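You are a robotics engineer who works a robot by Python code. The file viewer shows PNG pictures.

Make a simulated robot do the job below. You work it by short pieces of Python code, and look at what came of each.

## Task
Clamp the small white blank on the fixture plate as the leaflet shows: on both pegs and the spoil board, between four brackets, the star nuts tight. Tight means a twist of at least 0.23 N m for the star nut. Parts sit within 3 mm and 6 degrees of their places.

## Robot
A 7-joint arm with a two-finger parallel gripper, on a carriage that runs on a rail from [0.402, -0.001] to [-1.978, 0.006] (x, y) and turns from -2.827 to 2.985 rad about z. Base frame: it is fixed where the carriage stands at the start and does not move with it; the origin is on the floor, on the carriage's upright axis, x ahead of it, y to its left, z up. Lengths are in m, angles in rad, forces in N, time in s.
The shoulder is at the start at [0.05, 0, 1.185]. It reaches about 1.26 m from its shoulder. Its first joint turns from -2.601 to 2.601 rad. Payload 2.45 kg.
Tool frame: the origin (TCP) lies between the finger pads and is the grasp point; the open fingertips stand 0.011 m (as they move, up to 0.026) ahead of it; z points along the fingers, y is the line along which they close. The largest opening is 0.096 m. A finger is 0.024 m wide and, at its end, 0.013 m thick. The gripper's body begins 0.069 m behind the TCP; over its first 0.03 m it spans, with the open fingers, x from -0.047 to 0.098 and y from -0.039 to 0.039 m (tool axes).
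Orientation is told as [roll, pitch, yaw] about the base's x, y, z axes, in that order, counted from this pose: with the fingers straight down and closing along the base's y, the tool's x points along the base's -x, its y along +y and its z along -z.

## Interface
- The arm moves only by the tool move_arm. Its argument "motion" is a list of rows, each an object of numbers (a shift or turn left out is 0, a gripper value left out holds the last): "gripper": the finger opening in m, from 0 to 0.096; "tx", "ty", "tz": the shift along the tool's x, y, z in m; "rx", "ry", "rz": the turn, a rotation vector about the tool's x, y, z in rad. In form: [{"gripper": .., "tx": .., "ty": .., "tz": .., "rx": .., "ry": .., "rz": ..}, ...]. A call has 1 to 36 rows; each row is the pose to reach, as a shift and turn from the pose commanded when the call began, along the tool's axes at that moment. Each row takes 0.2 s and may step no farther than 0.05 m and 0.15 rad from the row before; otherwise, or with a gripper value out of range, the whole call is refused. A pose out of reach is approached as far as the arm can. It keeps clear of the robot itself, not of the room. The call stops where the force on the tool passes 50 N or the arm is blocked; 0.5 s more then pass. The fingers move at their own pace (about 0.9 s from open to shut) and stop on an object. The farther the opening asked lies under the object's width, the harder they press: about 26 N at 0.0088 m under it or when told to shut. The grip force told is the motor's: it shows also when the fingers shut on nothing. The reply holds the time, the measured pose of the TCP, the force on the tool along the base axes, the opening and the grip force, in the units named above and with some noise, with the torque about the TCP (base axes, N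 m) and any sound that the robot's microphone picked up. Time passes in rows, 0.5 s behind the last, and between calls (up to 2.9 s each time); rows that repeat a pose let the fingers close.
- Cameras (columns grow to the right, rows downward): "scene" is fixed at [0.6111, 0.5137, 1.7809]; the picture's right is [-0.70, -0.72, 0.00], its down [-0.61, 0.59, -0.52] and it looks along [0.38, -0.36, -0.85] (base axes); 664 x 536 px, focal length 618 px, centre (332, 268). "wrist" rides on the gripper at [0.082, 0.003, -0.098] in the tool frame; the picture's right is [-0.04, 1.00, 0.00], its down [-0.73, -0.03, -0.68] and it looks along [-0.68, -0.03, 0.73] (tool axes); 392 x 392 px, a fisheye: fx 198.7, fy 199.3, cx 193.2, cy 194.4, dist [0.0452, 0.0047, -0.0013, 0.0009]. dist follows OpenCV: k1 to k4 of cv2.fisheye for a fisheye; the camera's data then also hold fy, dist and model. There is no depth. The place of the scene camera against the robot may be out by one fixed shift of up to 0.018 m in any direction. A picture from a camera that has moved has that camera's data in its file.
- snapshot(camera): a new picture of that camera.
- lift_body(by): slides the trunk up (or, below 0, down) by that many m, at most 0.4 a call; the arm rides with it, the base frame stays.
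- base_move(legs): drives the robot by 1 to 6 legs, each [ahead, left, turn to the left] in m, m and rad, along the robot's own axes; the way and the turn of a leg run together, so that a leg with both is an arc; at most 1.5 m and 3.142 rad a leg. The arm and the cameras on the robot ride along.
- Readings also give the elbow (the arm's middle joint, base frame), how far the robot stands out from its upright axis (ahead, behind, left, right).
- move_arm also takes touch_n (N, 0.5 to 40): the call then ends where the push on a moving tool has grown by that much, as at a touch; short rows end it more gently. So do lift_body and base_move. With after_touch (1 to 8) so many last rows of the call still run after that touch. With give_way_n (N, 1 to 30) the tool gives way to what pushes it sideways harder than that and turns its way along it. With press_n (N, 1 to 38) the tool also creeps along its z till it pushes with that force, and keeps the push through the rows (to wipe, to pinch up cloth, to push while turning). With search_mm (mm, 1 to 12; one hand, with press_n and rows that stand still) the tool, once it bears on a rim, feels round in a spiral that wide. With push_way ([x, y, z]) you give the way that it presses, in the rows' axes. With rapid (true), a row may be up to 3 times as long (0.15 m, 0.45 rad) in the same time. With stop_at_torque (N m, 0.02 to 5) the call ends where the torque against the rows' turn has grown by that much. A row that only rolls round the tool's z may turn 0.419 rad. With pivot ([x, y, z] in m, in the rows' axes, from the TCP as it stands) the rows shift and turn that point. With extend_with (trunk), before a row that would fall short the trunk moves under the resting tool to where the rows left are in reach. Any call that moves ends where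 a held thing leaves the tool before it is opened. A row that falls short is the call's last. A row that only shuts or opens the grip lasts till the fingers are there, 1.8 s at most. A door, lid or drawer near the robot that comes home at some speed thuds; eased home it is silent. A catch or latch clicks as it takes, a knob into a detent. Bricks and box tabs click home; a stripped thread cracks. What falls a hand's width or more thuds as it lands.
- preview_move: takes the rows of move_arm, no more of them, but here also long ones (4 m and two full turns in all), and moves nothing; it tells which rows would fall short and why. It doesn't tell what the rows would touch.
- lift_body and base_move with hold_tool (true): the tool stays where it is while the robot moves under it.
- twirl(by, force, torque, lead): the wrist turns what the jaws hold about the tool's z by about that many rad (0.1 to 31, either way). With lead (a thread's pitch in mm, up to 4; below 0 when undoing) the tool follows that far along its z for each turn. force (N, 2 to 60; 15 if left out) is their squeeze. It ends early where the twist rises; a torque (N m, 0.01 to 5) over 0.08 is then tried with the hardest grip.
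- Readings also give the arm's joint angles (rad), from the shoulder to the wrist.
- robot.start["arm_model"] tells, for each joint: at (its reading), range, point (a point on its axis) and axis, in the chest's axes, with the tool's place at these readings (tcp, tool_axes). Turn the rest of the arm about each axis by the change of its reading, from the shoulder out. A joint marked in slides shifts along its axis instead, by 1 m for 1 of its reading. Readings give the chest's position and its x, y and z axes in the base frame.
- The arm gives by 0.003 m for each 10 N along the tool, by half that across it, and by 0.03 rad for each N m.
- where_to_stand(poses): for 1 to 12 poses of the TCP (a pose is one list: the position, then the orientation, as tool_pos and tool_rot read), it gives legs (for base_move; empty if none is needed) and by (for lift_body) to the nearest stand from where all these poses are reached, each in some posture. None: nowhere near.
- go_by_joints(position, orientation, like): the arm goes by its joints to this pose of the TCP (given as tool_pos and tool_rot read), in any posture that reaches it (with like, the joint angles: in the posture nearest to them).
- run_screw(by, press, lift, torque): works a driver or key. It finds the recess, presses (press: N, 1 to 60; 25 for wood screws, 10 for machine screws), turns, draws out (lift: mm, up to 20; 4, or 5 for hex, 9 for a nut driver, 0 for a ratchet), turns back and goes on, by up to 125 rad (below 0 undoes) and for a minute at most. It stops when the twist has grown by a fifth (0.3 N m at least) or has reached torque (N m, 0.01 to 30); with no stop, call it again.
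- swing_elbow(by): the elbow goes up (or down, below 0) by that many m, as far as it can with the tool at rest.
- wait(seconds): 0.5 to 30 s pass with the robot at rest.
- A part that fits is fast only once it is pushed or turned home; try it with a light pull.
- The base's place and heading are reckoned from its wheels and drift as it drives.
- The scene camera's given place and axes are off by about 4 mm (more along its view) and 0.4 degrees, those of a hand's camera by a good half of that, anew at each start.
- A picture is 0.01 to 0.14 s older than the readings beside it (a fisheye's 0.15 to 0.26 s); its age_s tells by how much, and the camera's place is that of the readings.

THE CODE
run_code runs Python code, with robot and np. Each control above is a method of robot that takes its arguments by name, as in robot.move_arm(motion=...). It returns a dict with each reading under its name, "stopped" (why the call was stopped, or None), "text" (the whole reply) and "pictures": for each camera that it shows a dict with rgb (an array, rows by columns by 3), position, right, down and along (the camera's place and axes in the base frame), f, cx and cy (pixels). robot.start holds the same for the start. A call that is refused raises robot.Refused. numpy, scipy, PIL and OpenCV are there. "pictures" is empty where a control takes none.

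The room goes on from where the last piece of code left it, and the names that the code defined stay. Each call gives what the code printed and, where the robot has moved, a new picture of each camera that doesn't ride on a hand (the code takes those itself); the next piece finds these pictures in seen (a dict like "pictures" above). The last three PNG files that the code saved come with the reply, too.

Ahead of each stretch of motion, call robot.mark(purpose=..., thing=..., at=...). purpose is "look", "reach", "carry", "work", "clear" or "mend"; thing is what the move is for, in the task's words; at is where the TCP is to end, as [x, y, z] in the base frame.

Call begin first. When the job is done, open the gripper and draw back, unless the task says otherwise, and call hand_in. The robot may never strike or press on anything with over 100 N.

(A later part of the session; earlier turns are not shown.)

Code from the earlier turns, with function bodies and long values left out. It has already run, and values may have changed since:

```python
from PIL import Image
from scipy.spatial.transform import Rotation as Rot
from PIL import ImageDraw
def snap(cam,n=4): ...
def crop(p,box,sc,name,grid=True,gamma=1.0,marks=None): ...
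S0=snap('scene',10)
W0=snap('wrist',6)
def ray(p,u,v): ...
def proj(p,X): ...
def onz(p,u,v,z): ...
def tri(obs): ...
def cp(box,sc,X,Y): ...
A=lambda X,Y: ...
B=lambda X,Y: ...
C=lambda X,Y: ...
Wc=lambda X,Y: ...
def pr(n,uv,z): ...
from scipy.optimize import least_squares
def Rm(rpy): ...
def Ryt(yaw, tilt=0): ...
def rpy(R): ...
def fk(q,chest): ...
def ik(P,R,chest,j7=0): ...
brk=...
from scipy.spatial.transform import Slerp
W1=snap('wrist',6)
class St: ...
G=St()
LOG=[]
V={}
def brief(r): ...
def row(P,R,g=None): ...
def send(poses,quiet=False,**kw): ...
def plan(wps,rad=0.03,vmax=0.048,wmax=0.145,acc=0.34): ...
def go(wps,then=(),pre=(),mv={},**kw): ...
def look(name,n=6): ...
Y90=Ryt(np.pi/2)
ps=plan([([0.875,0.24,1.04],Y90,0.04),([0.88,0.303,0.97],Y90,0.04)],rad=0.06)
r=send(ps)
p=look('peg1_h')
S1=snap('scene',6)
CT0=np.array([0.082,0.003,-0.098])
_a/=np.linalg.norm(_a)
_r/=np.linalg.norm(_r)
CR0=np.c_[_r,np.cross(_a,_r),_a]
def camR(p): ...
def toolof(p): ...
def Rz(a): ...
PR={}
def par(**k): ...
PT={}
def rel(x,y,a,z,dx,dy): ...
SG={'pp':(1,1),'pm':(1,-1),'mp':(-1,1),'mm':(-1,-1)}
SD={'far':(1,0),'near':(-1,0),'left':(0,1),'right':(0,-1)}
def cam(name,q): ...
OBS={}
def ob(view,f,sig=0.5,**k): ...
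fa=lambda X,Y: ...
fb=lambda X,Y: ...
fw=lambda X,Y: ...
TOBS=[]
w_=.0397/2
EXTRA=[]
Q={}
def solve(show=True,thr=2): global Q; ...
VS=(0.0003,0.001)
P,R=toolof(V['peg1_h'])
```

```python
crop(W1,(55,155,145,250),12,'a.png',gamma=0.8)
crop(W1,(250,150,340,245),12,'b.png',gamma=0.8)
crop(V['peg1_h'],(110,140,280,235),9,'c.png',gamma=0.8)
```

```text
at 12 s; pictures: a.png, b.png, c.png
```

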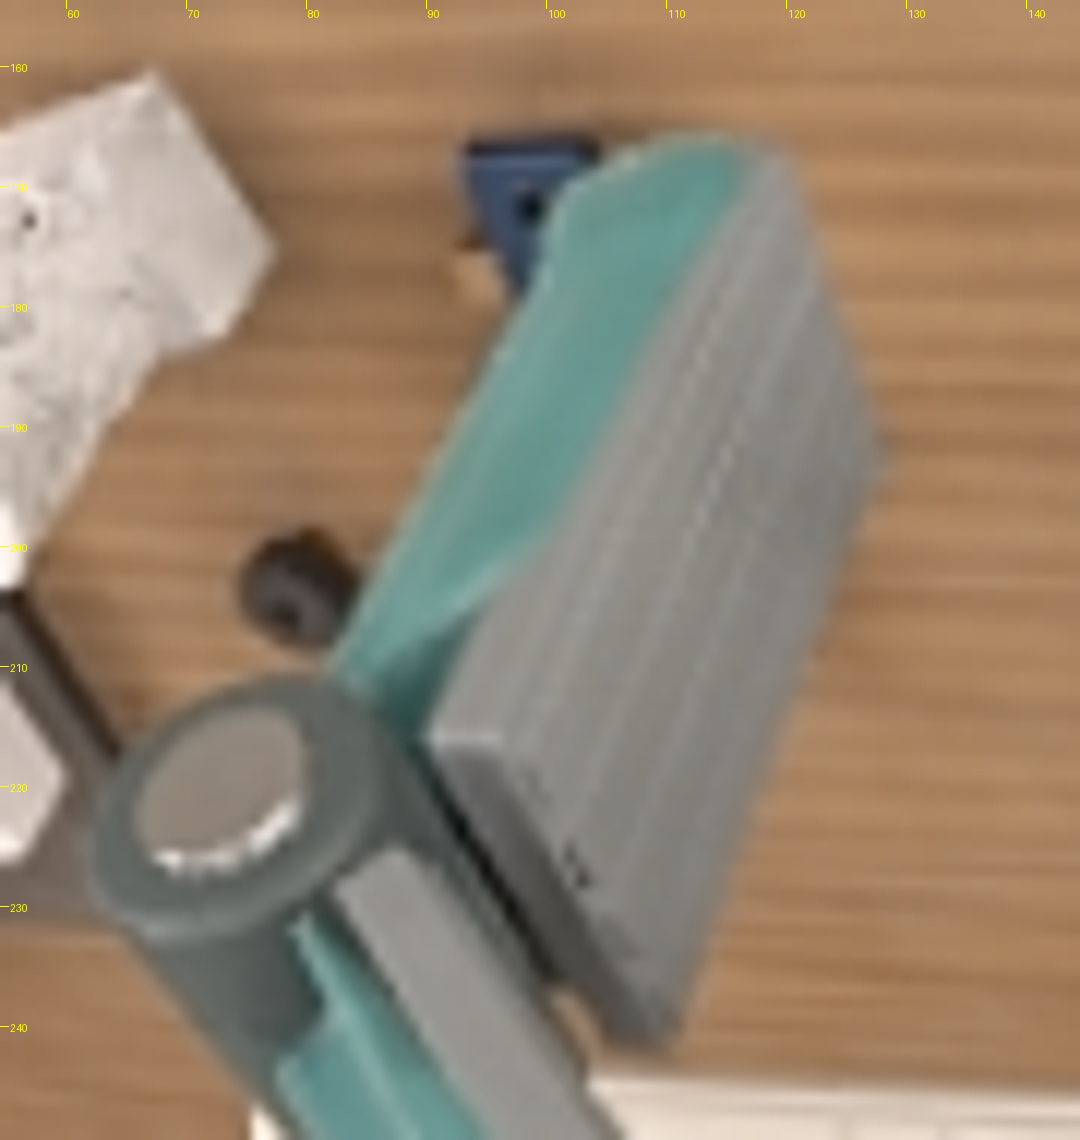

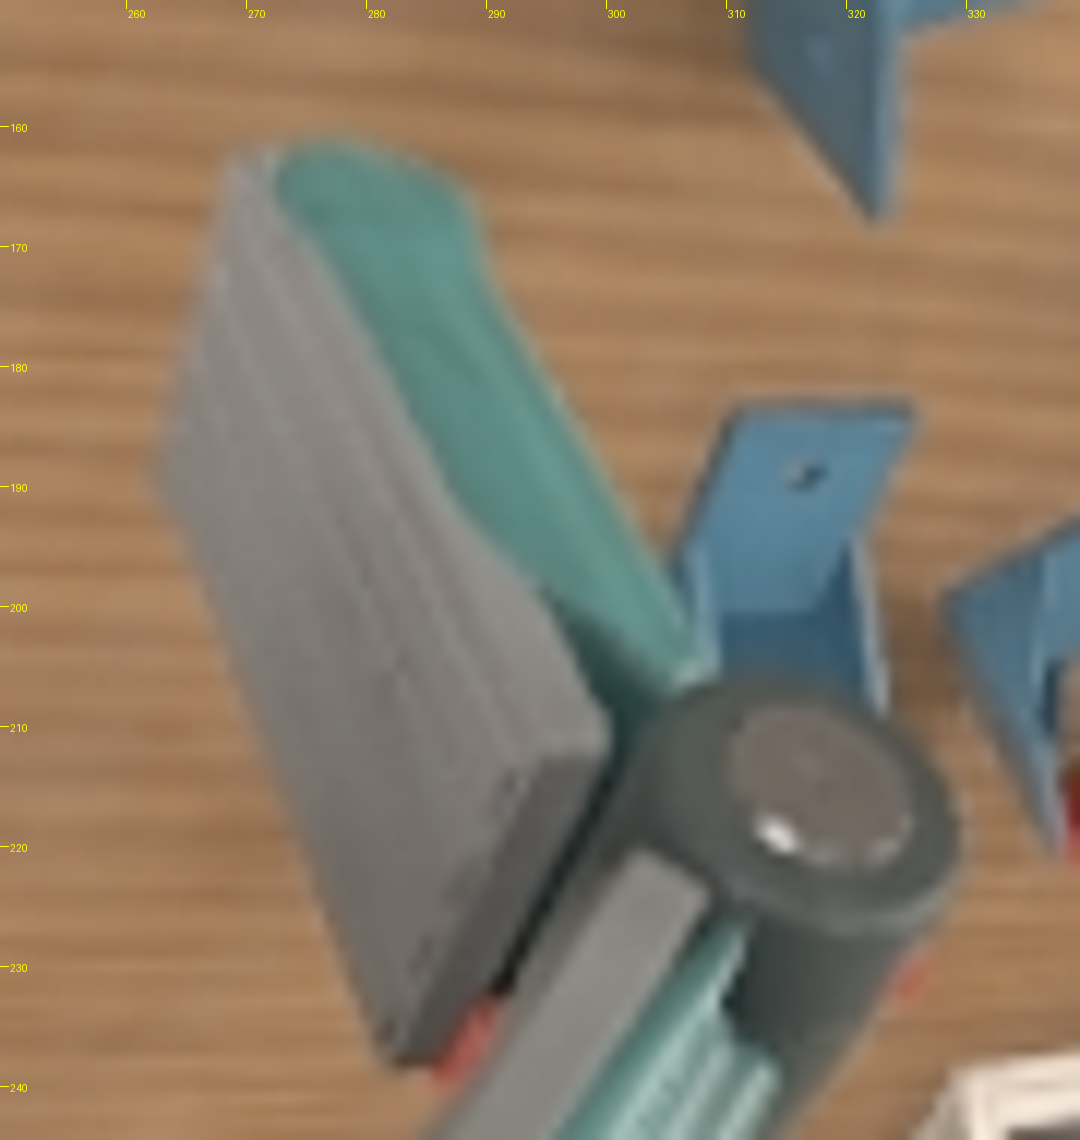

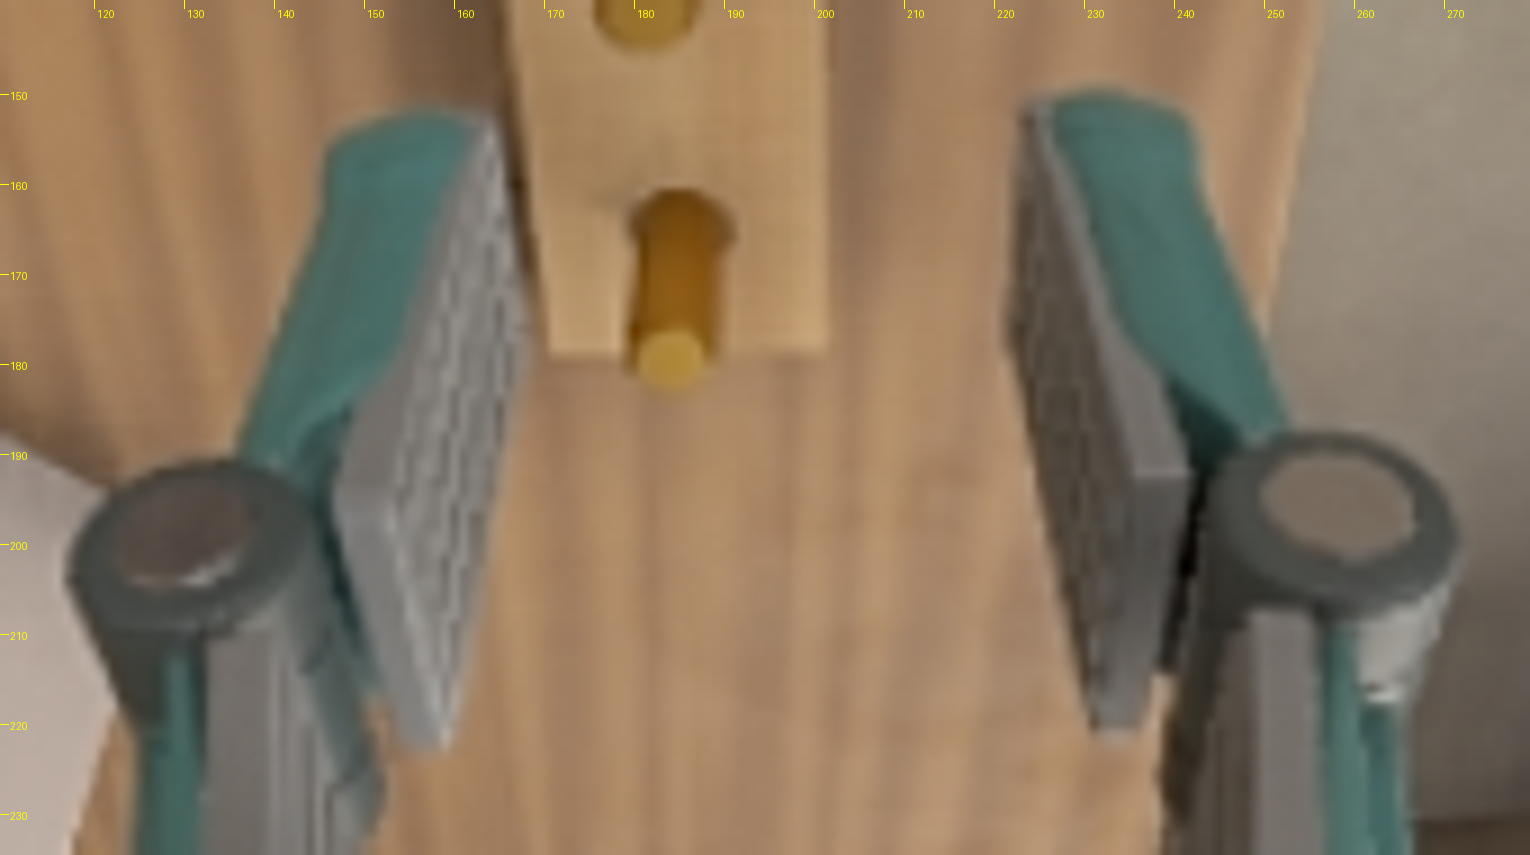

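```python
TC=dict(W1); TC['position']=CT0; TC['right'],TC['down'],TC['along']=CR0.T
oL=lambda X,Y:cp((55,155),12,X,Y); oR=lambda X,Y:cp((250,150),12,X,Y); hh=lambda X,Y:cp((110,140),9,X,Y)
F={'pin':((oL(220,790),oR(820,785)),(hh(186,540),hh(1338,505))),
'tipnear':((oL(787,150),oR(228,152)),(hh(495,112),hh(1021,104))),
'tipfar':((oL(887,462),oR(150,470)),(hh(535,340),hh(1003,325))),
'topnear':((oL(500,750),oR(535,760)),(hh(388,500),hh(1138,478))),
'topfar':((oL(668,1050),oR(390,1068)),(hh(447,747),hh(1095,730))),
'tipouter':((oL(565,188),oR(470,188)),(hh(328,148),hh(1190,118)))}
def pair(a,b,sep):
    o,d1=ray(TC,*a);o,d2=ray(TC,*b); d1=d1/np.hypot(d1[0],d1[2]);d2=d2/np.hypot(d2[0],d2[2]); t=sep/(d2[1]-d1[1]); return o+t*(d1+d2)/2,t*(d2-d1)
for k,(a,b) in F.items():
    print(k)
    for d in ([0,.0005,.001,.0015] if k not in('pin','tipouter') else [.008,.009,.01,.011,.012,.013,.014]):
        print('  ',d,pair(*a,.0962+2*d)[0],pair(*b,.0398+2*d)[0],pair(*a,.0962+2*d)[1])
```

```text
pin
   0.008 [ 0.0196  0.0005 -0.0461] [ 0.024   0.0008 -0.0373] [-0.0003  0.1122 -0.0004]
   0.009 [ 0.0184  0.0005 -0.0452] [ 0.0219  0.0008 -0.0351] [-0.0003  0.1142 -0.0004]
   0.01 [ 0.0173  0.0005 -0.0442] [ 0.0199  0.0007 -0.033 ] [-0.0003  0.1162 -0.0004]
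   0.011 [ 0.0162  0.0004 -0.0433] [ 0.0178  0.0006 -0.0308] [-0.0003  0.1182 -0.0004]
   0.012 [ 0.0151  0.0004 -0.0424] [ 0.0157  0.0005 -0.0286] [-0.0003  0.1202 -0.0004]
   0.013 [ 0.014   0.0003 -0.0415] [ 0.0136  0.0005 -0.0264] [-0.0003  0.1222 -0.0004]
   0.014 [ 0.0129  0.0003 -0.0405] [ 0.0115  0.0004 -0.0243] [-0.0003  0.1242 -0.0004]
tipnear
   0 [0.0129 0.0005 0.0051] [0.0133 0.0005 0.0191] [-0.      0.0962 -0.    ]
   0.0005 [0.0121 0.0005 0.0062] [0.0116 0.0004 0.0221] [-0.      0.0972 -0.    ]
   0.001 [0.0114 0.0004 0.0073] [0.0099 0.0004 0.025 ] [-0.      0.0982 -0.    ]
   0.0015 [0.0107 0.0004 0.0083] [0.0082 0.0003 0.028 ] [-0.      0.0992 -0.    ]
tipfar
   0 [-0.01    0.0004  0.0053] [-0.0104  0.0005  0.022 ] [0.0002 0.0962 0.0002]
   0.0005 [-0.011   0.0003  0.0063] [-0.0127  0.0005  0.0251] [0.0002 0.0972 0.0002]
   0.001 [-0.0119  0.0003  0.0074] [-0.015   0.0004  0.0281] [0.0002 0.0982 0.0002]
   0.0015 [-0.0129  0.0003  0.0085] [-0.0173  0.0003  0.0311] [0.0002 0.0992 0.0002]
topnear
   0 [ 0.0141  0.0006 -0.0392] [ 0.0186  0.0008 -0.0291] [-0.0004  0.0962 -0.0004]
   0.0005 [ 0.0134  0.0005 -0.0386] [ 0.0171  0.0008 -0.0274] [-0.0004  0.0972 -0.0004]
   0.001 [ 0.0127  0.0005 -0.038 ] [ 0.0155  0.0007 -0.0256] [-0.0004  0.0982 -0.0004]
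   0.0015 [ 0.012   0.0005 -0.0374] [ 0.0139  0.0007 -0.0239] [-0.0004  0.0992 -0.0004]
topfar
   0 [-0.007   0.0005 -0.0394] [-0.0024  0.0006 -0.0288] [-0.0002  0.0962 -0.0003]
   0.0005 [-0.0079  0.0005 -0.0388] [-0.0045  0.0005 -0.027 ] [-0.0002  0.0972 -0.0003]
   0.001 [-0.0089  0.0005 -0.0382] [-0.0066  0.0005 -0.0253] [-0.0002  0.0982 -0.0003]
   0.0015 [-0.0098  0.0004 -0.0376] [-0.0088  0.0004 -0.0236] [-0.0002  0.0992 -0.0003]
tipouter
   0.008 [ 0.0185  0.001  -0.0058] [0.0228 0.0008 0.0003] [-0.0005  0.1122 -0.0003]
   0.009 [ 0.0173  0.001  -0.0042] [0.0207 0.0007 0.0038] [-0.0005  0.1142 -0.0004]
   0.01 [ 0.0162  0.001  -0.0025] [0.0186 0.0007 0.0073] [-0.0005  0.1162 -0.0004]
   0.011 [ 0.0151  0.0009 -0.0009] [0.0165 0.0006 0.0109] [-0.0005  0.1182 -0.0004]
   0.012 [0.0139 0.0009 0.0008] [0.0143 0.0005 0.0144] [-0.0005  0.1202 -0.0004]
   0.013 [0.0128 0.0009 0.0024] [0.0122 0.0004 0.0179] [-0.0006  0.1222 -0.0004]
   0.014 [0.0117 0.0008 0.0041] [0.0101 0.0003 0.0214] [-0.0006  0.1242 -0.0004]
at 12 s; pictures: none, as the robot has not moved
```

```python
V['W1']=W1
TOBS.clear()
par(fa=(.0115,.001),fa2=(.011,.001),ft=(.0245,.0015),fl=(-.022,.01),d1=(.0004,.001),d2=(.002,.002),d3=(.0126,.003),fx=(.0145,.005),fz=(-.027,.01),fd=(.0148,.0005))
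for k,(xf,dk,zk,sg) in {'pin':(lambda q:q['fx'],'d3','fz',.3),'tipnear':(lambda q:q['fa'],'d1','ft',.6),'tipfar':(lambda q:-q['fa'],'d1','ft',1),'topnear':(lambda q:q['fa2'],'d2','fl',.7),'topfar':(lambda q:-q['fa2'],'d2','fl',.6)}.items():
    for (view,w_,dz),uvs in zip((('W1',.0962,1),('peg1_h',.0398,0)),F[k]):
        for j,uv in zip((-1,1),uvs):
            TOBS.append((view,lambda q,xf=xf,dk=dk,zk=zk,j=j,w_=w_,dz=dz:np.array([xf(q),j*(w_/2+q[dk]),q[zk]-dz*q['fd']]),np.array(uv),sg))
solve()
for n in('pegt_m','pegt_p','hole_m','hole_p'): print(n,PT[n](Q))
crop(W1,(290,120,392,250),10,'c.png',gamma=0.8,marks=proj(cam('W1',Q),[PT[n](Q) for n in('pl_mm','pl_pm','hole_m','st_right','st_far')]))
```

```text
rms 0.4770966079623794
sx 0.0093±0.0036; sy 0.0090±0.0035; sz -0.0002±0.0039; sa 0.0046±0.0023; sb -0.0028±0.0032; sc -0.0053±0.0036; mx -0.0006±0.0006; my -0.0005±0.0004; mz 0.0024±0.0016; ma 0.0016±0.0023; mb -0.0007±0.0031; mc -0.0024±0.0026; du -0.0364±0.4623; dv -0.0372±0.4736; px 1.0001±0.0012; py 0.0969±0.0012; pa -0.0047±0.0043; pz 0.8721±0.0026; ph 0.1293±0.0009; hs 0.0150±0.0002; sr 0.0795±0.0007; sh 0.0242±0.0008; tz 0.8526±0.0026; bx 1.0322±0.0012; by 0.2838±0.0010; ba 0.1019±0.0057; bw 0.0287±0.0002; bt 0.0074±0.0011; kx 1.0271±0.0011; ky 0.4317±0.0016; ka -0.7331±0.0054; kw 0.0290±0.0002; kh 0.1282±0.0012; hx 0.8923±0.0005; hy 0.3374±0.0011; ha -0.0083±0.0042; hw 0.0200±0.0002; hl 0.0451±0.0003; hh 0.0132±0.0012; hp 0.0241±0.0002; gh 0.0416±0.0013; fa 0.0113±0.0003; ft 0.0237±0.0014; fl -0.0198±0.0014; fa2 0.0112±0.0002; d1 0.0004±0.0003; d2 0.0019±0.0003; d3 0.0128±0.0003; fx 0.0134±0.0006; fz -0.0244±0.0015; fd 0.0149±0.0002
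pegt_m [0.8921 0.3133 0.8942]
pegt_p [0.8925 0.3615 0.8942]
hole_m [1.0001 0.0819 0.8721]
hole_p [1.0002 0.112  0.8721]
at 12 s; pictures: c.png
```

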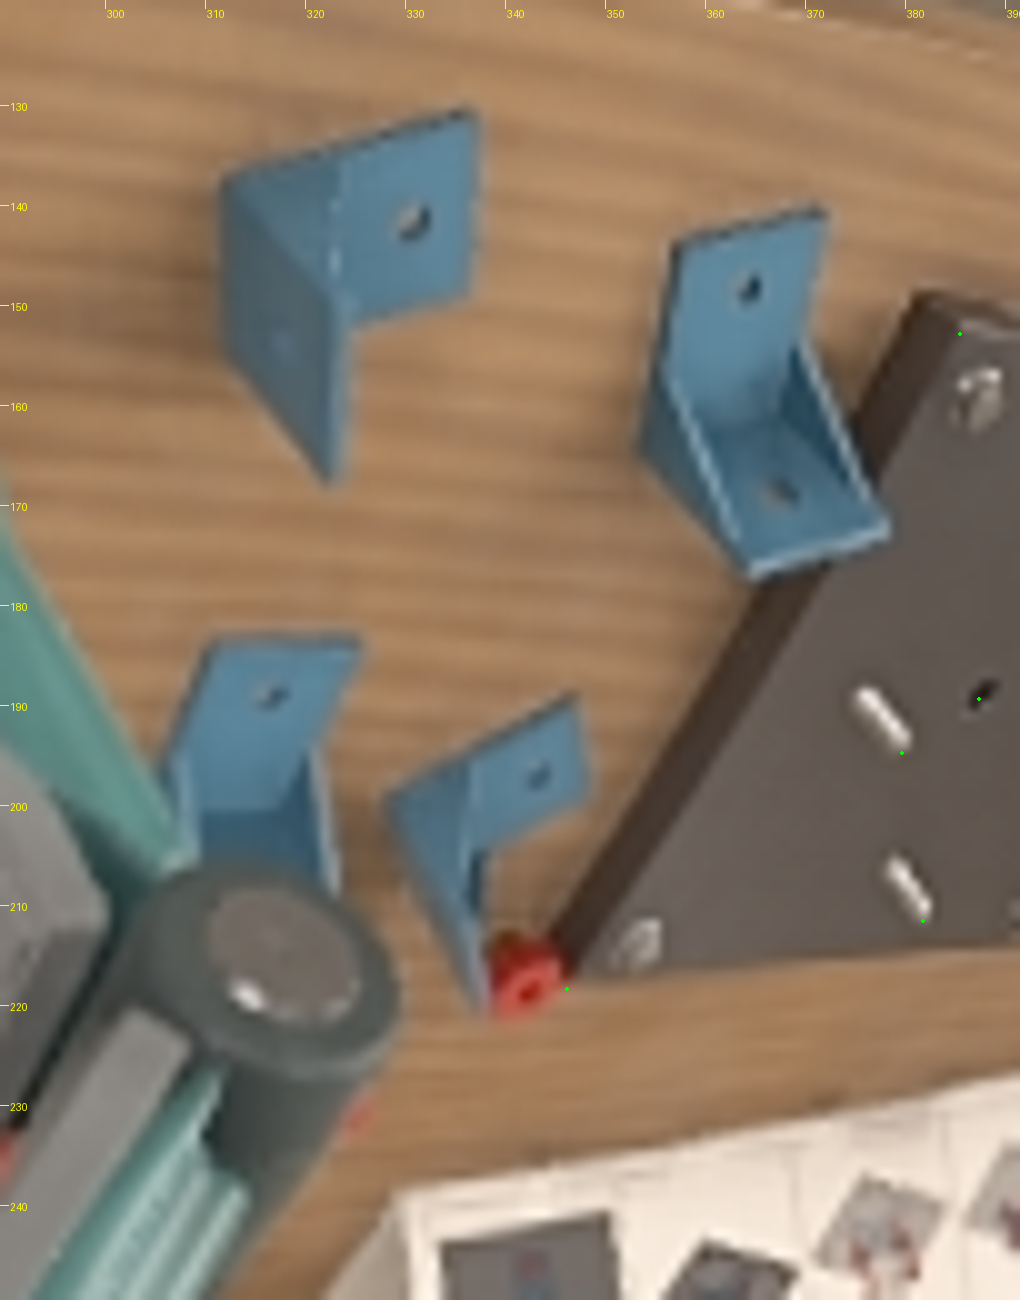

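```python
par(rl=(.0495,.003),rf=(.018,.003),rw=(.0245,.003),rt=(.004,.001),rh=(.055,.01),nh=(.02,.005))
for k,(x,y,a) in dict(A=(.8563,-.2297,-69.5),B=(.864,-.1128,18.2),C=(1.0014,-.2124,2.3),D=(1.0346,-.0951,-54)).items():
    par(**{'r%sx'%k:(x+.01,.05),'r%sy'%k:(y+.008,.05),'r%sa'%k:(np.radians(a),.2)})
    def bp(q,dx,dy,z,k=k): return rel(q['r%sx'%k],q['r%sy'%k],q['r%sa'%k],q['tz']+z,dx,dy)
    PT[k+'h']=lambda q,bp=bp:bp(q,0,0,q['rt'])
    for n,j in(('p',1),('m',-1)):
        PT[k+'f'+n]=lambda q,bp=bp,j=j:bp(q,-q['rf'],j*q['rw'],q['rt'])
        PT[k+'t'+n]=lambda q,bp=bp,j=j:bp(q,q['rl'],j*q['rw'],q['rh'])
        PT[k+'b'+n]=lambda q,bp=bp,j=j:bp(q,q['rl'],j*q['rw'],0)
    b=brk[k]; ob('S0',A,.3,**{k+'h':b['h']}); ob('S0',A,.5,**{k+'fp':b['f'][0],k+'fm':b['f'][1],k+'tp':b['t'][0],k+'tm':b['t'][1]})
for i,(xy,uv) in enumerate(zip([(1.1194,-.0584),(1.1828,-.1078),(1.2054,-.2341),(1.1013,-.3027)],[(193,533),(160,344),(373,116),(738,173)]),1):
    par(**{'n%dx'%i:(xy[0]+.01,.05),'n%dy'%i:(xy[1]+.008,.05)})
    PT['n%d'%i]=lambda q,i=i:np.array([q['n%dx'%i],q['n%dy'%i],q['tz']+q['nh']]); ob('S0',A,.3,**{'n%d'%i:uv})
ob('W1',Wc,.5,Ah=(413,221),Bh=(748,287),Ch=(269,695),Dh=(538,776),hole_m=(982,695),n1=(527,990),st_right=(903,746),st_far=(925,914))
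ob('W1',Wc,.8,pl_mm=(955,325),Abp=(220,178),Atm=(330,490),Afp=(480,112),Afm=(470,295),Bfm=(678,244),Bfp=(829,210),Btm=(752,582),Btp=(893,537),Cfm=(215,640),Cfp=(367,640))
solve()
for n in('pegt_m','pegt_p','hole_m','hole_p'): print(n,PT[n](Q))
c=cam('peg1_h',Q); print(c['TP'],rpy(c['TR']))
```

```text
rms 3.009153536556833
  out ('W1', 'Abp') [ 0.4844 21.4337]
  out ('W1', 'Atm') [  0.8598 -23.8914]
  out ('W1', 'Afp') [-0.9769 22.1534]
  out ('W1', 'Afm') [  1.4175 -22.9245]
sx 0.0105±0.0028; sy 0.0097±0.0024; sz 0.0018±0.0027; sa 0.0048±0.0021; sb -0.0008±0.0027; sc -0.0051±0.0019; mx -0.0005±0.0006; my -0.0004±0.0003; mz 0.0030±0.0015; ma 0.0016±0.0019; mb -0.0017±0.0026; mc -0.0017±0.0019; du 0.0116±0.4486; dv -0.2465±0.4497; px 1.0004±0.0008; py 0.0970±0.0009; pa -0.0042±0.0027; pz 0.8713±0.0019; ph 0.1296±0.0006; hs 0.0151±0.0002; sr 0.0796±0.0004; sh 0.0241±0.0007; tz 0.8513±0.0018; bx 1.0326±0.0009; by 0.2842±0.0009; ba 0.1017±0.0050; bw 0.0288±0.0002; bt 0.0078±0.0010; kx 1.0276±0.0008; ky 0.4324±0.0011; ka -0.7327±0.0045; kw 0.0290±0.0002; kh 0.1291±0.0008; hx 0.8923±0.0004; hy 0.3379±0.0009; ha -0.0086±0.0034; hw 0.0200±0.0002; hl 0.0452±0.0002; hh 0.0139±0.0010; hp 0.0242±0.0002; gh 0.0423±0.0010; fa 0.0113±0.0003; ft 0.0239±0.0014; fl -0.0195±0.0014; fa2 0.0112±0.0002; d1 0.0004±0.0003; d2 0.0019±0.0003; d3 0.0128±0.0003; fx 0.0134±0.0006; fz -0.0241±0.0015; fd 0.0148±0.0002; rl 0.0497±0.0006; rf 0.0178±0.0005; rw 0.0245±0.0003; rt 0.0043±0.0009; rh 0.0546±0.0012; nh 0.0204±0.0016; rAx 0.8656±0.0010; rAy -0.2222±0.0012; rAa -1.2152±0.0118; rBx 0.8740±0.0009; rBy -0.1048±0.0010; rBa 0.3030±0.0125; rCx 1.0118±0.0011; rCy -0.2057±0.0013; rCa 0.0175±0.0157; rDx 1.0462±0.0010; rDy -0.0883±0.0012; rDa -0.9419±0.0122; n1x 1.1313±0.0015; n1y -0.0513±0.0015; n2x 1.1949±0.0017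; n2y -0.1013±0.0019; n3x 1.2167±0.0019; n3y -0.2282±0.0023; n4x 1.1113±0.0017; n4y -0.2962±0.0023
pegt_m [0.8921 0.3137 0.8936]
pegt_p [0.8925 0.3621 0.8936]
hole_m [1.0003 0.0819 0.8713]
hole_p [1.0005 0.112  0.8713]
[0.8791 0.3047 0.973 ] [-0.0028  0.0015  1.5709]
at 12 s; pictures: none, as the robot has not moved
```

```python
for k in('Abp','Atm','Afp','Afm'): OBS.pop(('W1',k))
ob('W1',Wc,.8,Abm=(220,178),Atp=(330,490),Afm=(480,112),Afp=(470,295))
solve(show=['px','py','pz','tz','hx','hy'])
G.P=np.array([0.8796,0.3052,0.9724]); G.R=Rm([-0.0028,0.001,1.571])
def meas():
    p=robot.snapshot(camera='wrist')['pictures']['wrist']; P,R=toolof(p); r=G.last
    P2=np.array(r['tool_pos']);R2=Rm(r['tool_rot']); a=np.array(r['chest axes']); P3,R3=fk(r['joint angles'],np.zeros(3)); P3=P3@a+r['chest position']; R3=a.T@R3
    d=[np.r_[(p_-G.P),Rot.from_matrix(r_@G.R.T).as_rotvec()]*1000 for p_,r_ in((P,R),(P2,R2),(P3,R3))]
    print('  cam',d[0].round(1),'tool',d[1].round(1),'fk',d[2].round(1)); return np.array(d)/1000
g=PT['pegt_m'](Q); print(g)
T=np.array([g[0],g[1],g[2]-0.013+0.024])
robot.mark(purpose='reach',thing='first peg',at=T.tolist())
r=go([(T+[0,0,.03],Y90,.028),(T,Y90,.028)],then=[(T,Y90,0.0)],rad=.015,vmax=.025)
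meas()
p=look('peg1_g'); crop(p,(0,0,392,392),3,'w.png'); crop(p,(150,110,240,220),11,'a.png',gamma=.8)
```

```text
rms 0.4656220590899638
px 1.0003±0.0008; py 0.0970±0.0009; pz 0.8714±0.0019; tz 0.8519±0.0018; hx 0.8923±0.0004; hy 0.3378±0.0008
[0.8921 0.3136 0.8938]
clock: 14.3 | tool_pos: [0.8948, 0.3135, 0.9053] | tool_rot: [0.004, -0.006, 1.574] | contact_force: [0.3, -0.6, -0.9] | moment: [-0.01, -0.02, 0.01] | width: 0.0119 | gripper_force: 26.0 | joint angles: [-1.417, 1.478, 0.112, 0.122, 0.007, -1.478, -1.04] | joints allow a turn about the tool's z of: [4.014, -1.92] | stopped: None
   meas-cmd mm [ 2.7039 -0.1105  0.4595] rot [0.006  0.004  0.0032]
  cam [ 3.  -0.4 -0.3  6.8  3.8  1.9] tool [ 2.7 -0.1  0.5  6.   4.   3.2] fk [ 1.6  0.  -1.7  6.1  3.4  0.8]
cam in tool [ 0.0824  0.0029 -0.0972] [-0.0415  0.9992  0.0004] [-0.6791 -0.0285  0.7335]
at 14 s; pictures: scene, w.png, a.png
```

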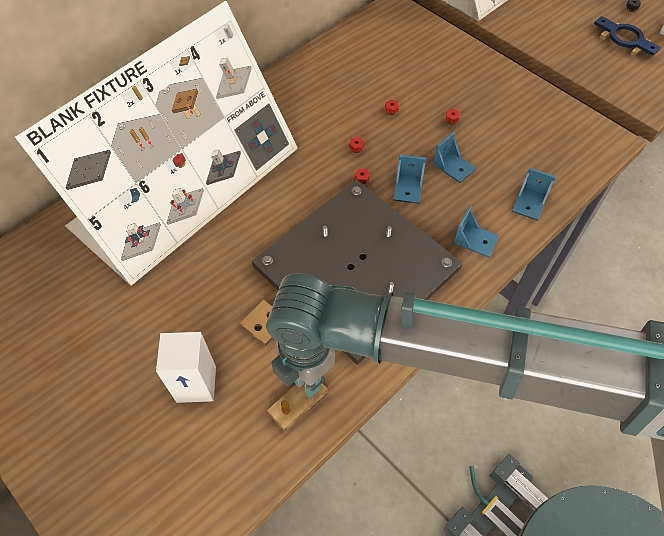

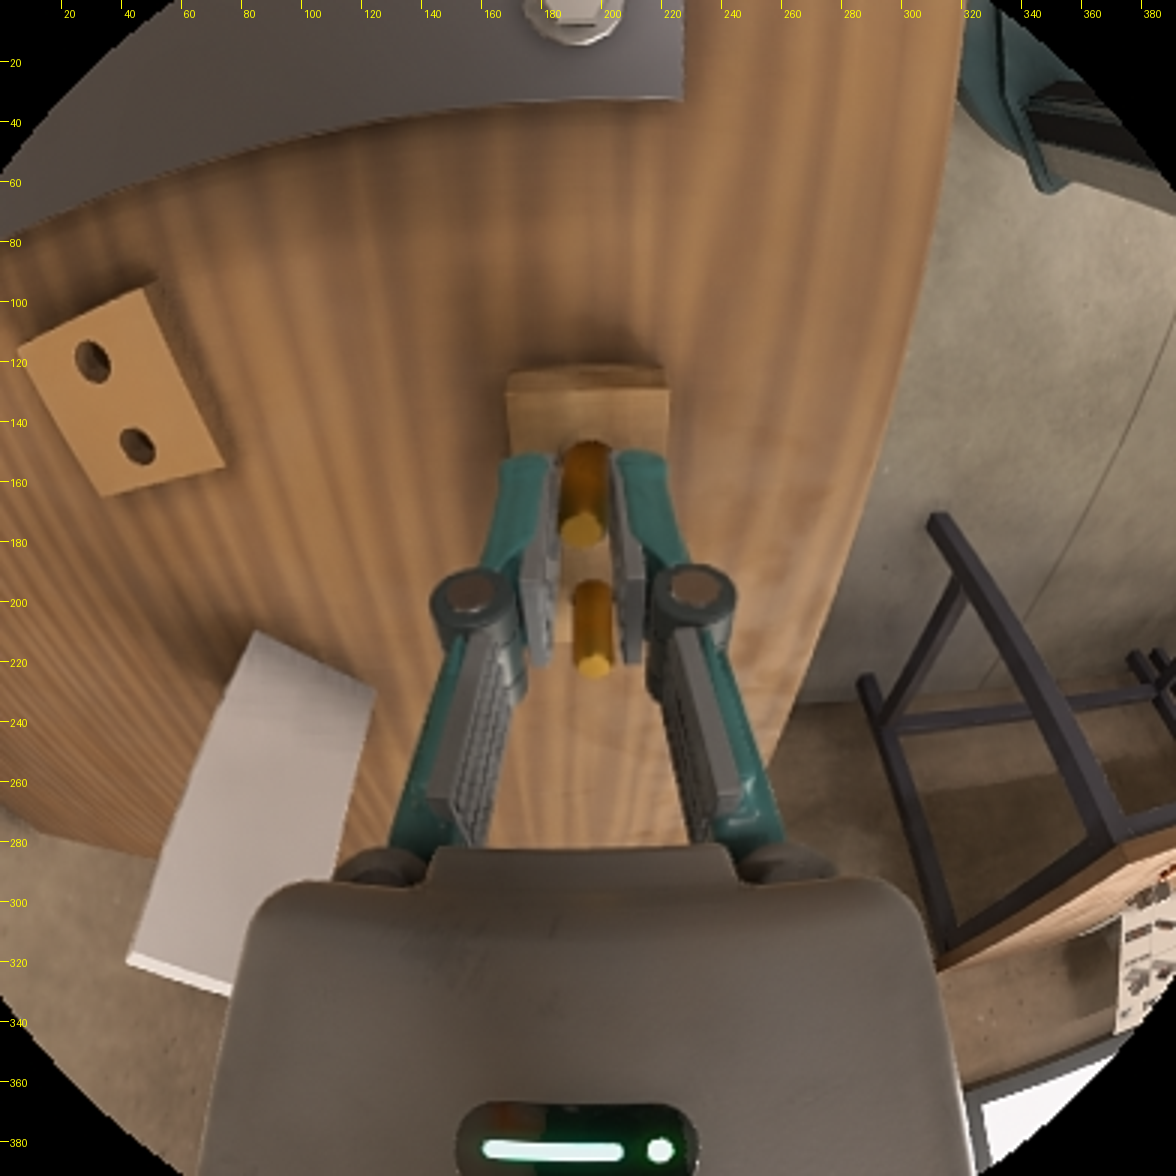

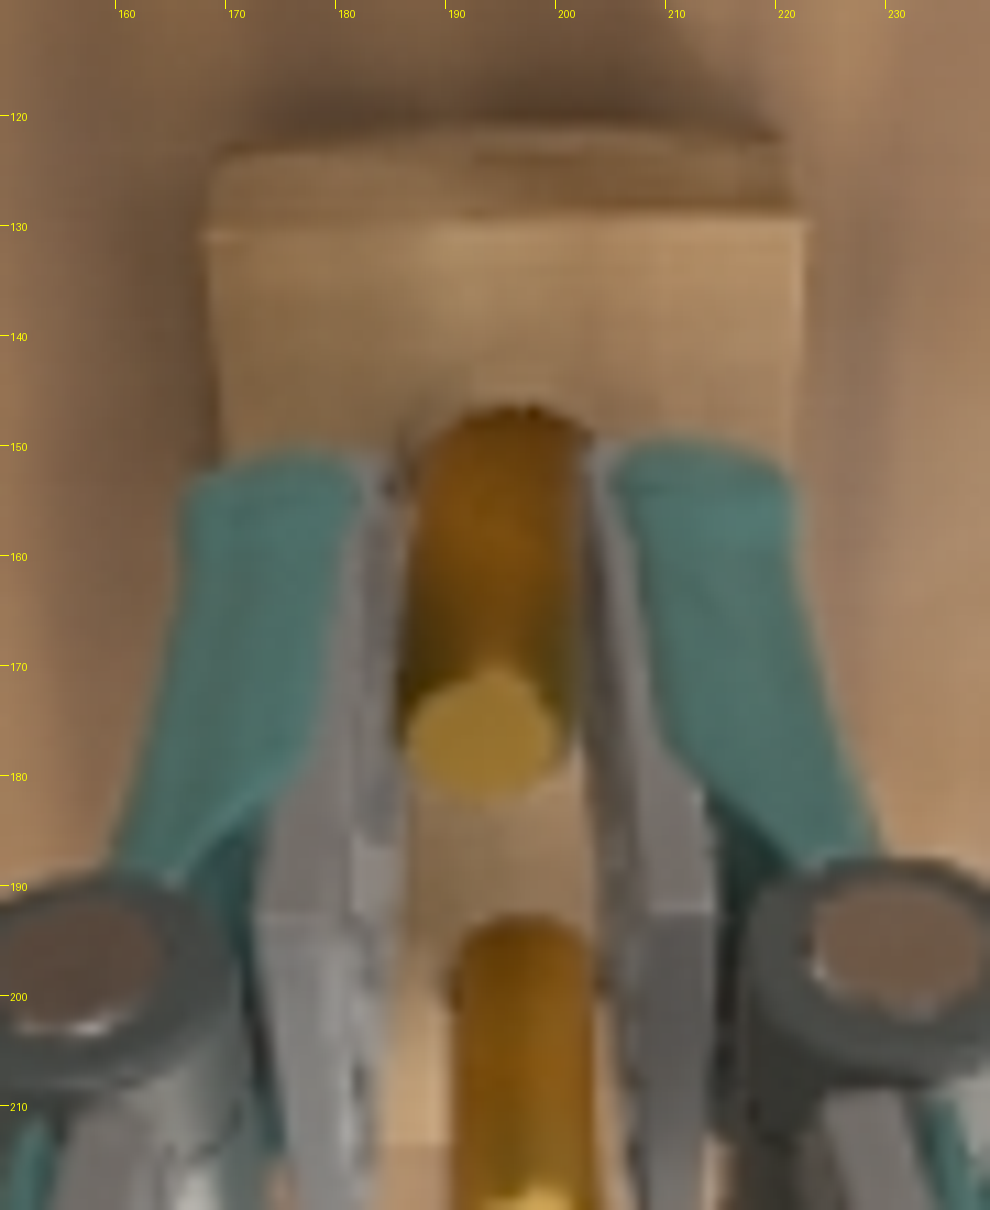

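```python
p=V['peg1_g']; c=cam(p,Q)
names=['bd_pm','bd_mm','bd_mp','bd_pp','bh_m','bh_p','kb_pm','kb_mm','kt_pm','pl_mp','ho_pm','ho_mm','pegt_p','pegt_m','pegb_m','pegb_p']
mk=proj(c,[PT[n](Q) for n in names])
crop(p,(0,85,130,240),8,'a.png',marks=mk)
crop(p,(155,20,245,235),6,'b.png',marks=np.r_[mk,proj(c,[c['TP']+c['TR']@[0,0,z] for z in(0,.01,.02,.03,.04,.05)])])
```

```text
at 14 s; pictures: a.png, b.png
```

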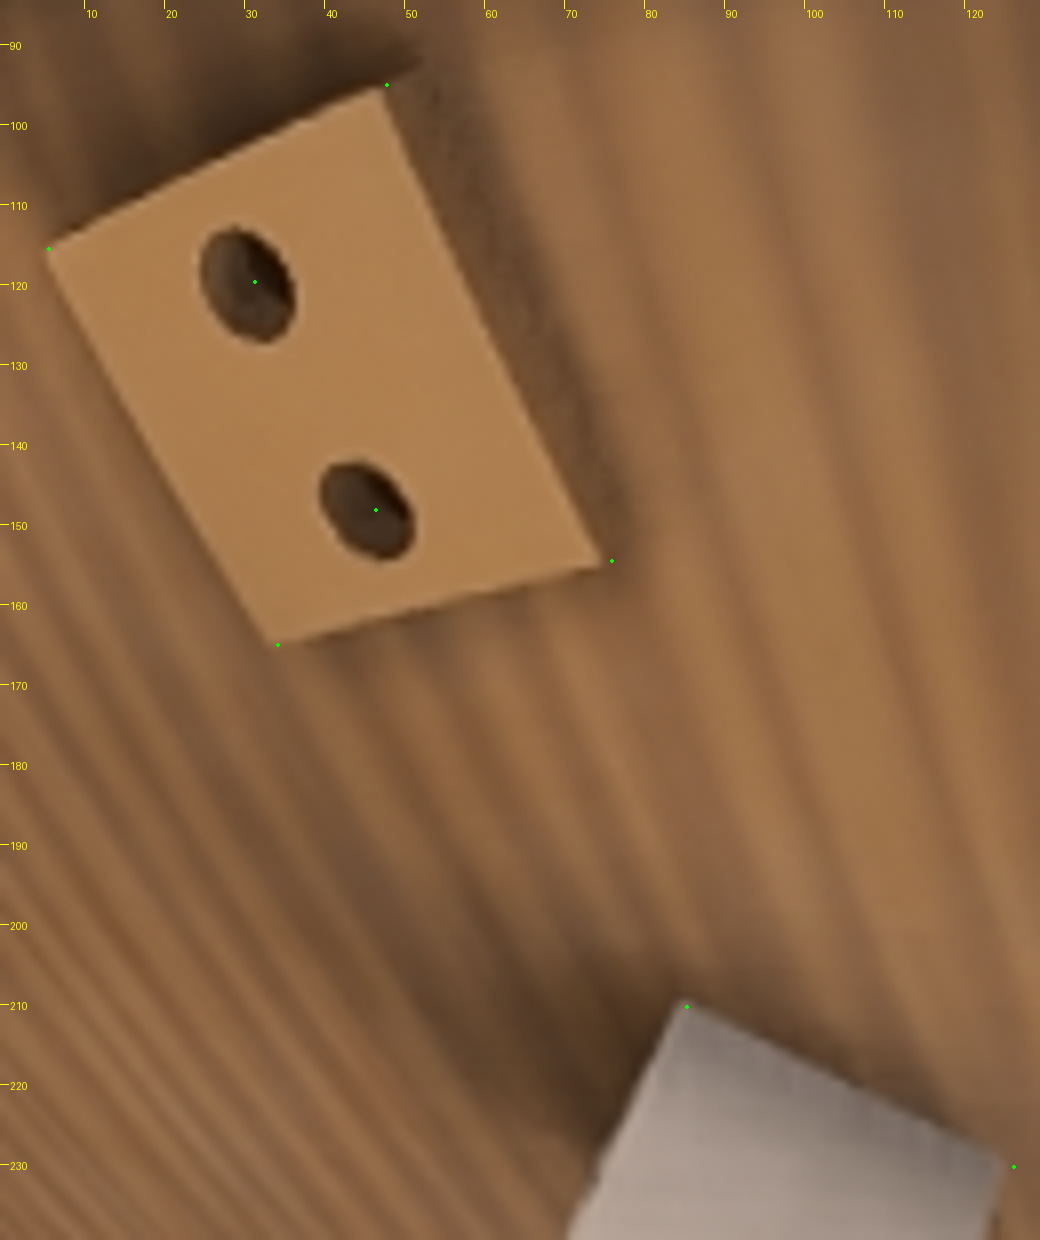

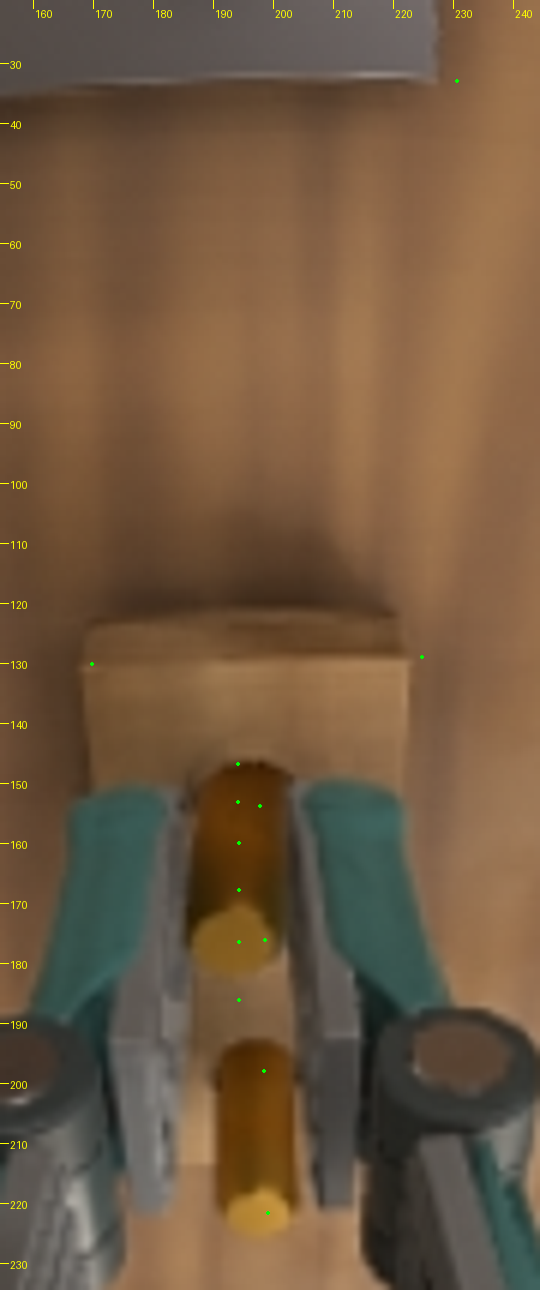

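```python
f1=lambda X,Y:cp((0,85),8,X,Y); f2=lambda X,Y:cp((155,20),6,X,Y); f3=lambda X,Y:cp((150,110),11,X,Y)
ob('peg1_g',f1,.4,bd_pm=(43,249),bd_mm=(381,86),bd_mp=(603,565),bd_pp=(272,648),bh_m=(248,285),bh_p=(367,511))
ob('peg1_g',f1,.6,kb_pm=(681,997),kb_mm=(1007,1160))
ob('peg1_g',f2,.5,pl_mp=(438,81),pegt_p=(258,1214))
ob('peg1_g',f3,.4,ho_pm=(203,234),ho_mm=(810,219))
VS=(0.001,0.0015)
for k in PR:
    if k[-2:-1]=='_': PR[k]=(0,VS[0] if int(k[-1])<3 else VS[1])
solve(show=['p','t','h','g','b','k','m'])
H1=PT['hole_p'](Q); T=H1+[0,0,.053+.006]
robot.mark(purpose='carry',thing='first peg',at=(H1+[0,0,.035]).tolist())
up=G.P+[0,0,.06]
r=go([(up,Y90),([T[0],T[1],up[2]],Y90),(T,Y90)],rad=.03,vmax=.04,acc=.25)
meas()
p=look('peg1_p'); c=cam(p,Q); crop(p,(0,0,392,392),3,'w.png',marks=proj(c,[PT[n](Q) for n in PT if n[:3] in('pl_','st_','sb_','hol')])); crop(p,(155,95,235,195),12,'a.png',gamma=.7)
```

```text
rms 0.46577777561456557
mx -0.0005±0.0006; my -0.0004±0.0003; mz 0.0029±0.0015; ma 0.0019±0.0019; mb -0.0017±0.0026; mc -0.0016±0.0019; px 1.0011±0.0010; py 0.0969±0.0010; pa -0.0050±0.0027; pz 0.8709±0.0019; ph 0.1296±0.0006; hs 0.0150±0.0002; tz 0.8511±0.0019; bx 1.0329±0.0010; by 0.2841±0.0011; ba 0.0992±0.0040; bw 0.0288±0.0002; bt 0.0084±0.0007; kx 1.0281±0.0010; ky 0.4321±0.0013; ka -0.7329±0.0045; kw 0.0290±0.0002; kh 0.1294±0.0007; hx 0.8929±0.0008; hy 0.3378±0.0011; ha -0.0089±0.0032; hw 0.0200±0.0002; hl 0.0451±0.0002; hh 0.0146±0.0007; hp 0.0241±0.0002; gh 0.0429±0.0007; peg1_h_0 0.0005±0.0007; peg1_h_1 0.0001±0.0007; peg1_h_2 -0.0001±0.0007; peg1_h_3 0.0000±0.0014; peg1_h_4 0.0003±0.0014; peg1_h_5 0.0001±0.0013; peg1_g_0 -0.0008±0.0008; peg1_g_1 -0.0001±0.0007; peg1_g_2 0.0001±0.0007; peg1_g_3 0.0000±0.0015; peg1_g_4 -0.0002±0.0014; peg1_g_5 0.0003±0.0013
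clock: 16.9 | tool_pos: [1.0003, 0.1119, 0.929] | tool_rot: [0.004, -0.006, 1.574] | contact_force: [-0.6, -1.1, -1.3] | moment: [0.01, 0.01, -0.02] | width: 0.0119 | gripper_force: 25.5 | joint angles: [-1.094, 1.515, 0.126, 0.134, 0.007, -1.517, -1.363] | joints allow a turn about the tool's z of: [4.363, -1.571] | stopped: None
   meas-cmd mm [-0.8341 -0.0209 -0.9312] rot [0.006  0.004  0.0032]
  cam [-0.3  1.8 -1.9  7.7  4.4  2.8] tool [-0.8 -0.  -0.9  6.   4.   3.2] fk [ 0.4  0.5 -2.7  6.4  3.4  1.1]
cam in tool [ 0.0803  0.0024 -0.0969] [-0.0406  0.9992 -0.0002] [-0.6798 -0.0275  0.7329]
at 17 s; pictures: scene, w.png, a.png
```

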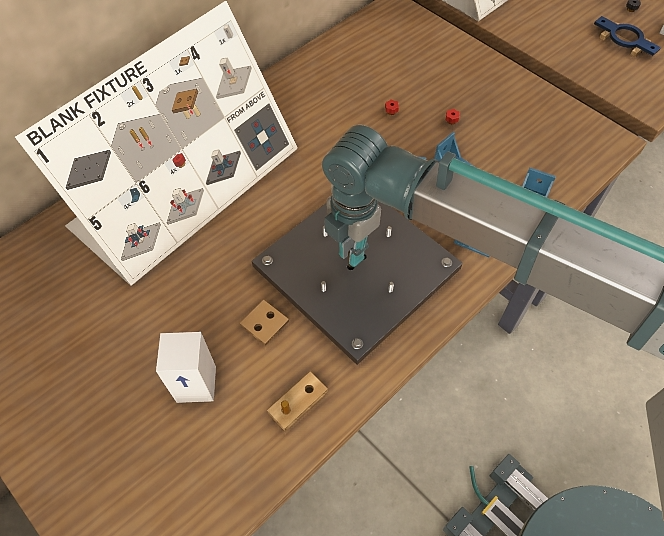

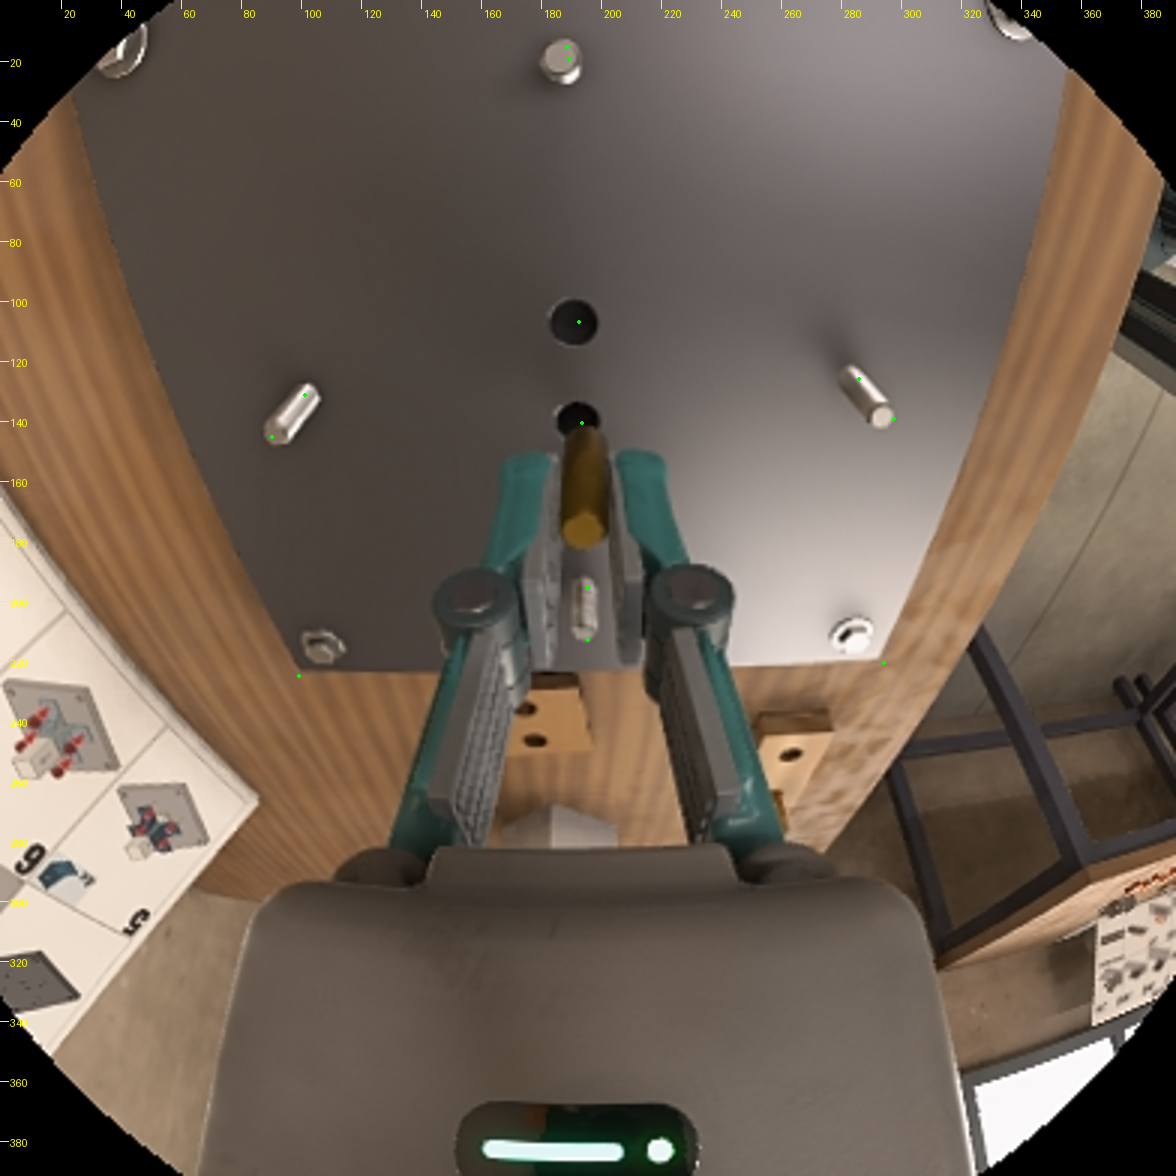

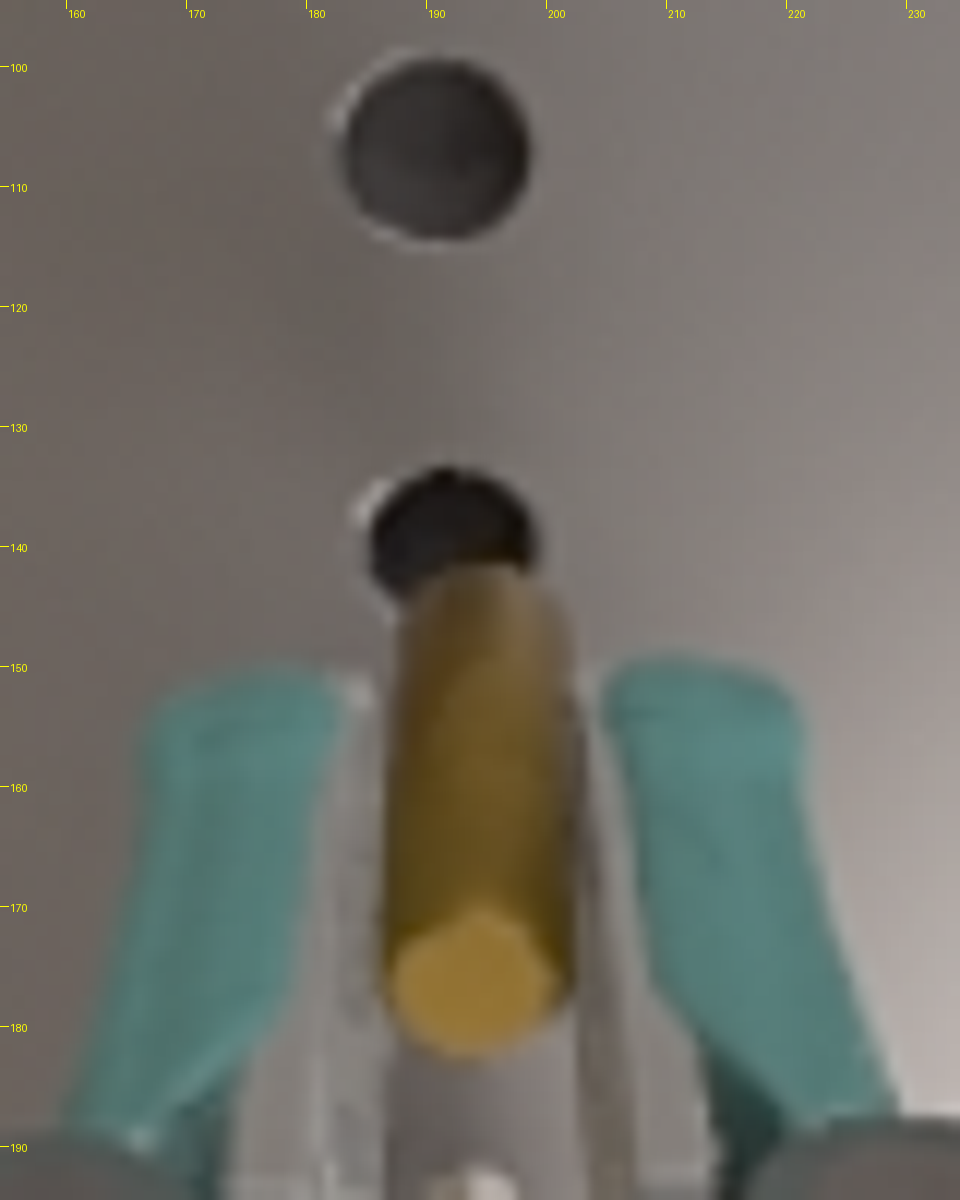

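```python
def tiles(view,names,half=12,sc=12,name='t.png',gamma=.8,cols=5,pts=None):
    p=V[view]; c=cam(view,Q); ims=[]; org={}
    a=np.clip(255*(np.clip(p['rgb'],0,255)/255.)**gamma,0,255).astype(np.uint8); S=2*half*sc
    out=Image.new('RGB',(S*min(cols,len(names)),S*((len(names)-1)//cols+1))); d=ImageDraw.Draw(out)
    for i,n in enumerate(names):
        u,v=proj(c,PT[n](Q) if pts is None else pts[i])[0]; x0=int(round(u))-half;y0=int(round(v))-half; ox=(i%cols)*S;oy=(i//cols)*S
        out.paste(Image.fromarray(a).crop((x0,y0,x0+2*half,y0+2*half)).resize((S,S),Image.BICUBIC),(ox,oy))
        X=ox+(u-x0+.5)*sc;Y=oy+(v-y0+.5)*sc; d.ellipse([X-1.5,Y-1.5,X+1.5,Y+1.5],fill=(0,255,0)); d.text((ox+3,oy+3),'%s (%d,%d)'%(n,X,Y),fill=(255,255,0)); d.rectangle([ox,oy,ox+S,oy+S],outline=(0,0,0))
        org[n]=(x0-ox/sc,y0-oy/sc,sc)
    out.save(name); TL.setdefault(view,{}).update(org)
TL={}
def tuv(view,n,X,Y): x0,y0,sc=TL[view][n]; return np.array([x0+X/sc-.5,y0+Y/sc-.5])
def obt(view,sig=.4,**k):
    for n,(X,Y) in k.items(): OBS[(view,n)]=(tuv(view,n,X,Y),sig)
tiles('peg1_p',['st_far','sb_far','st_near','sb_near','st_right','st_left','pl_pp','pl_mp','bh_p','pegb_m'])
```

```text
at 17 s; pictures: t.png
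```

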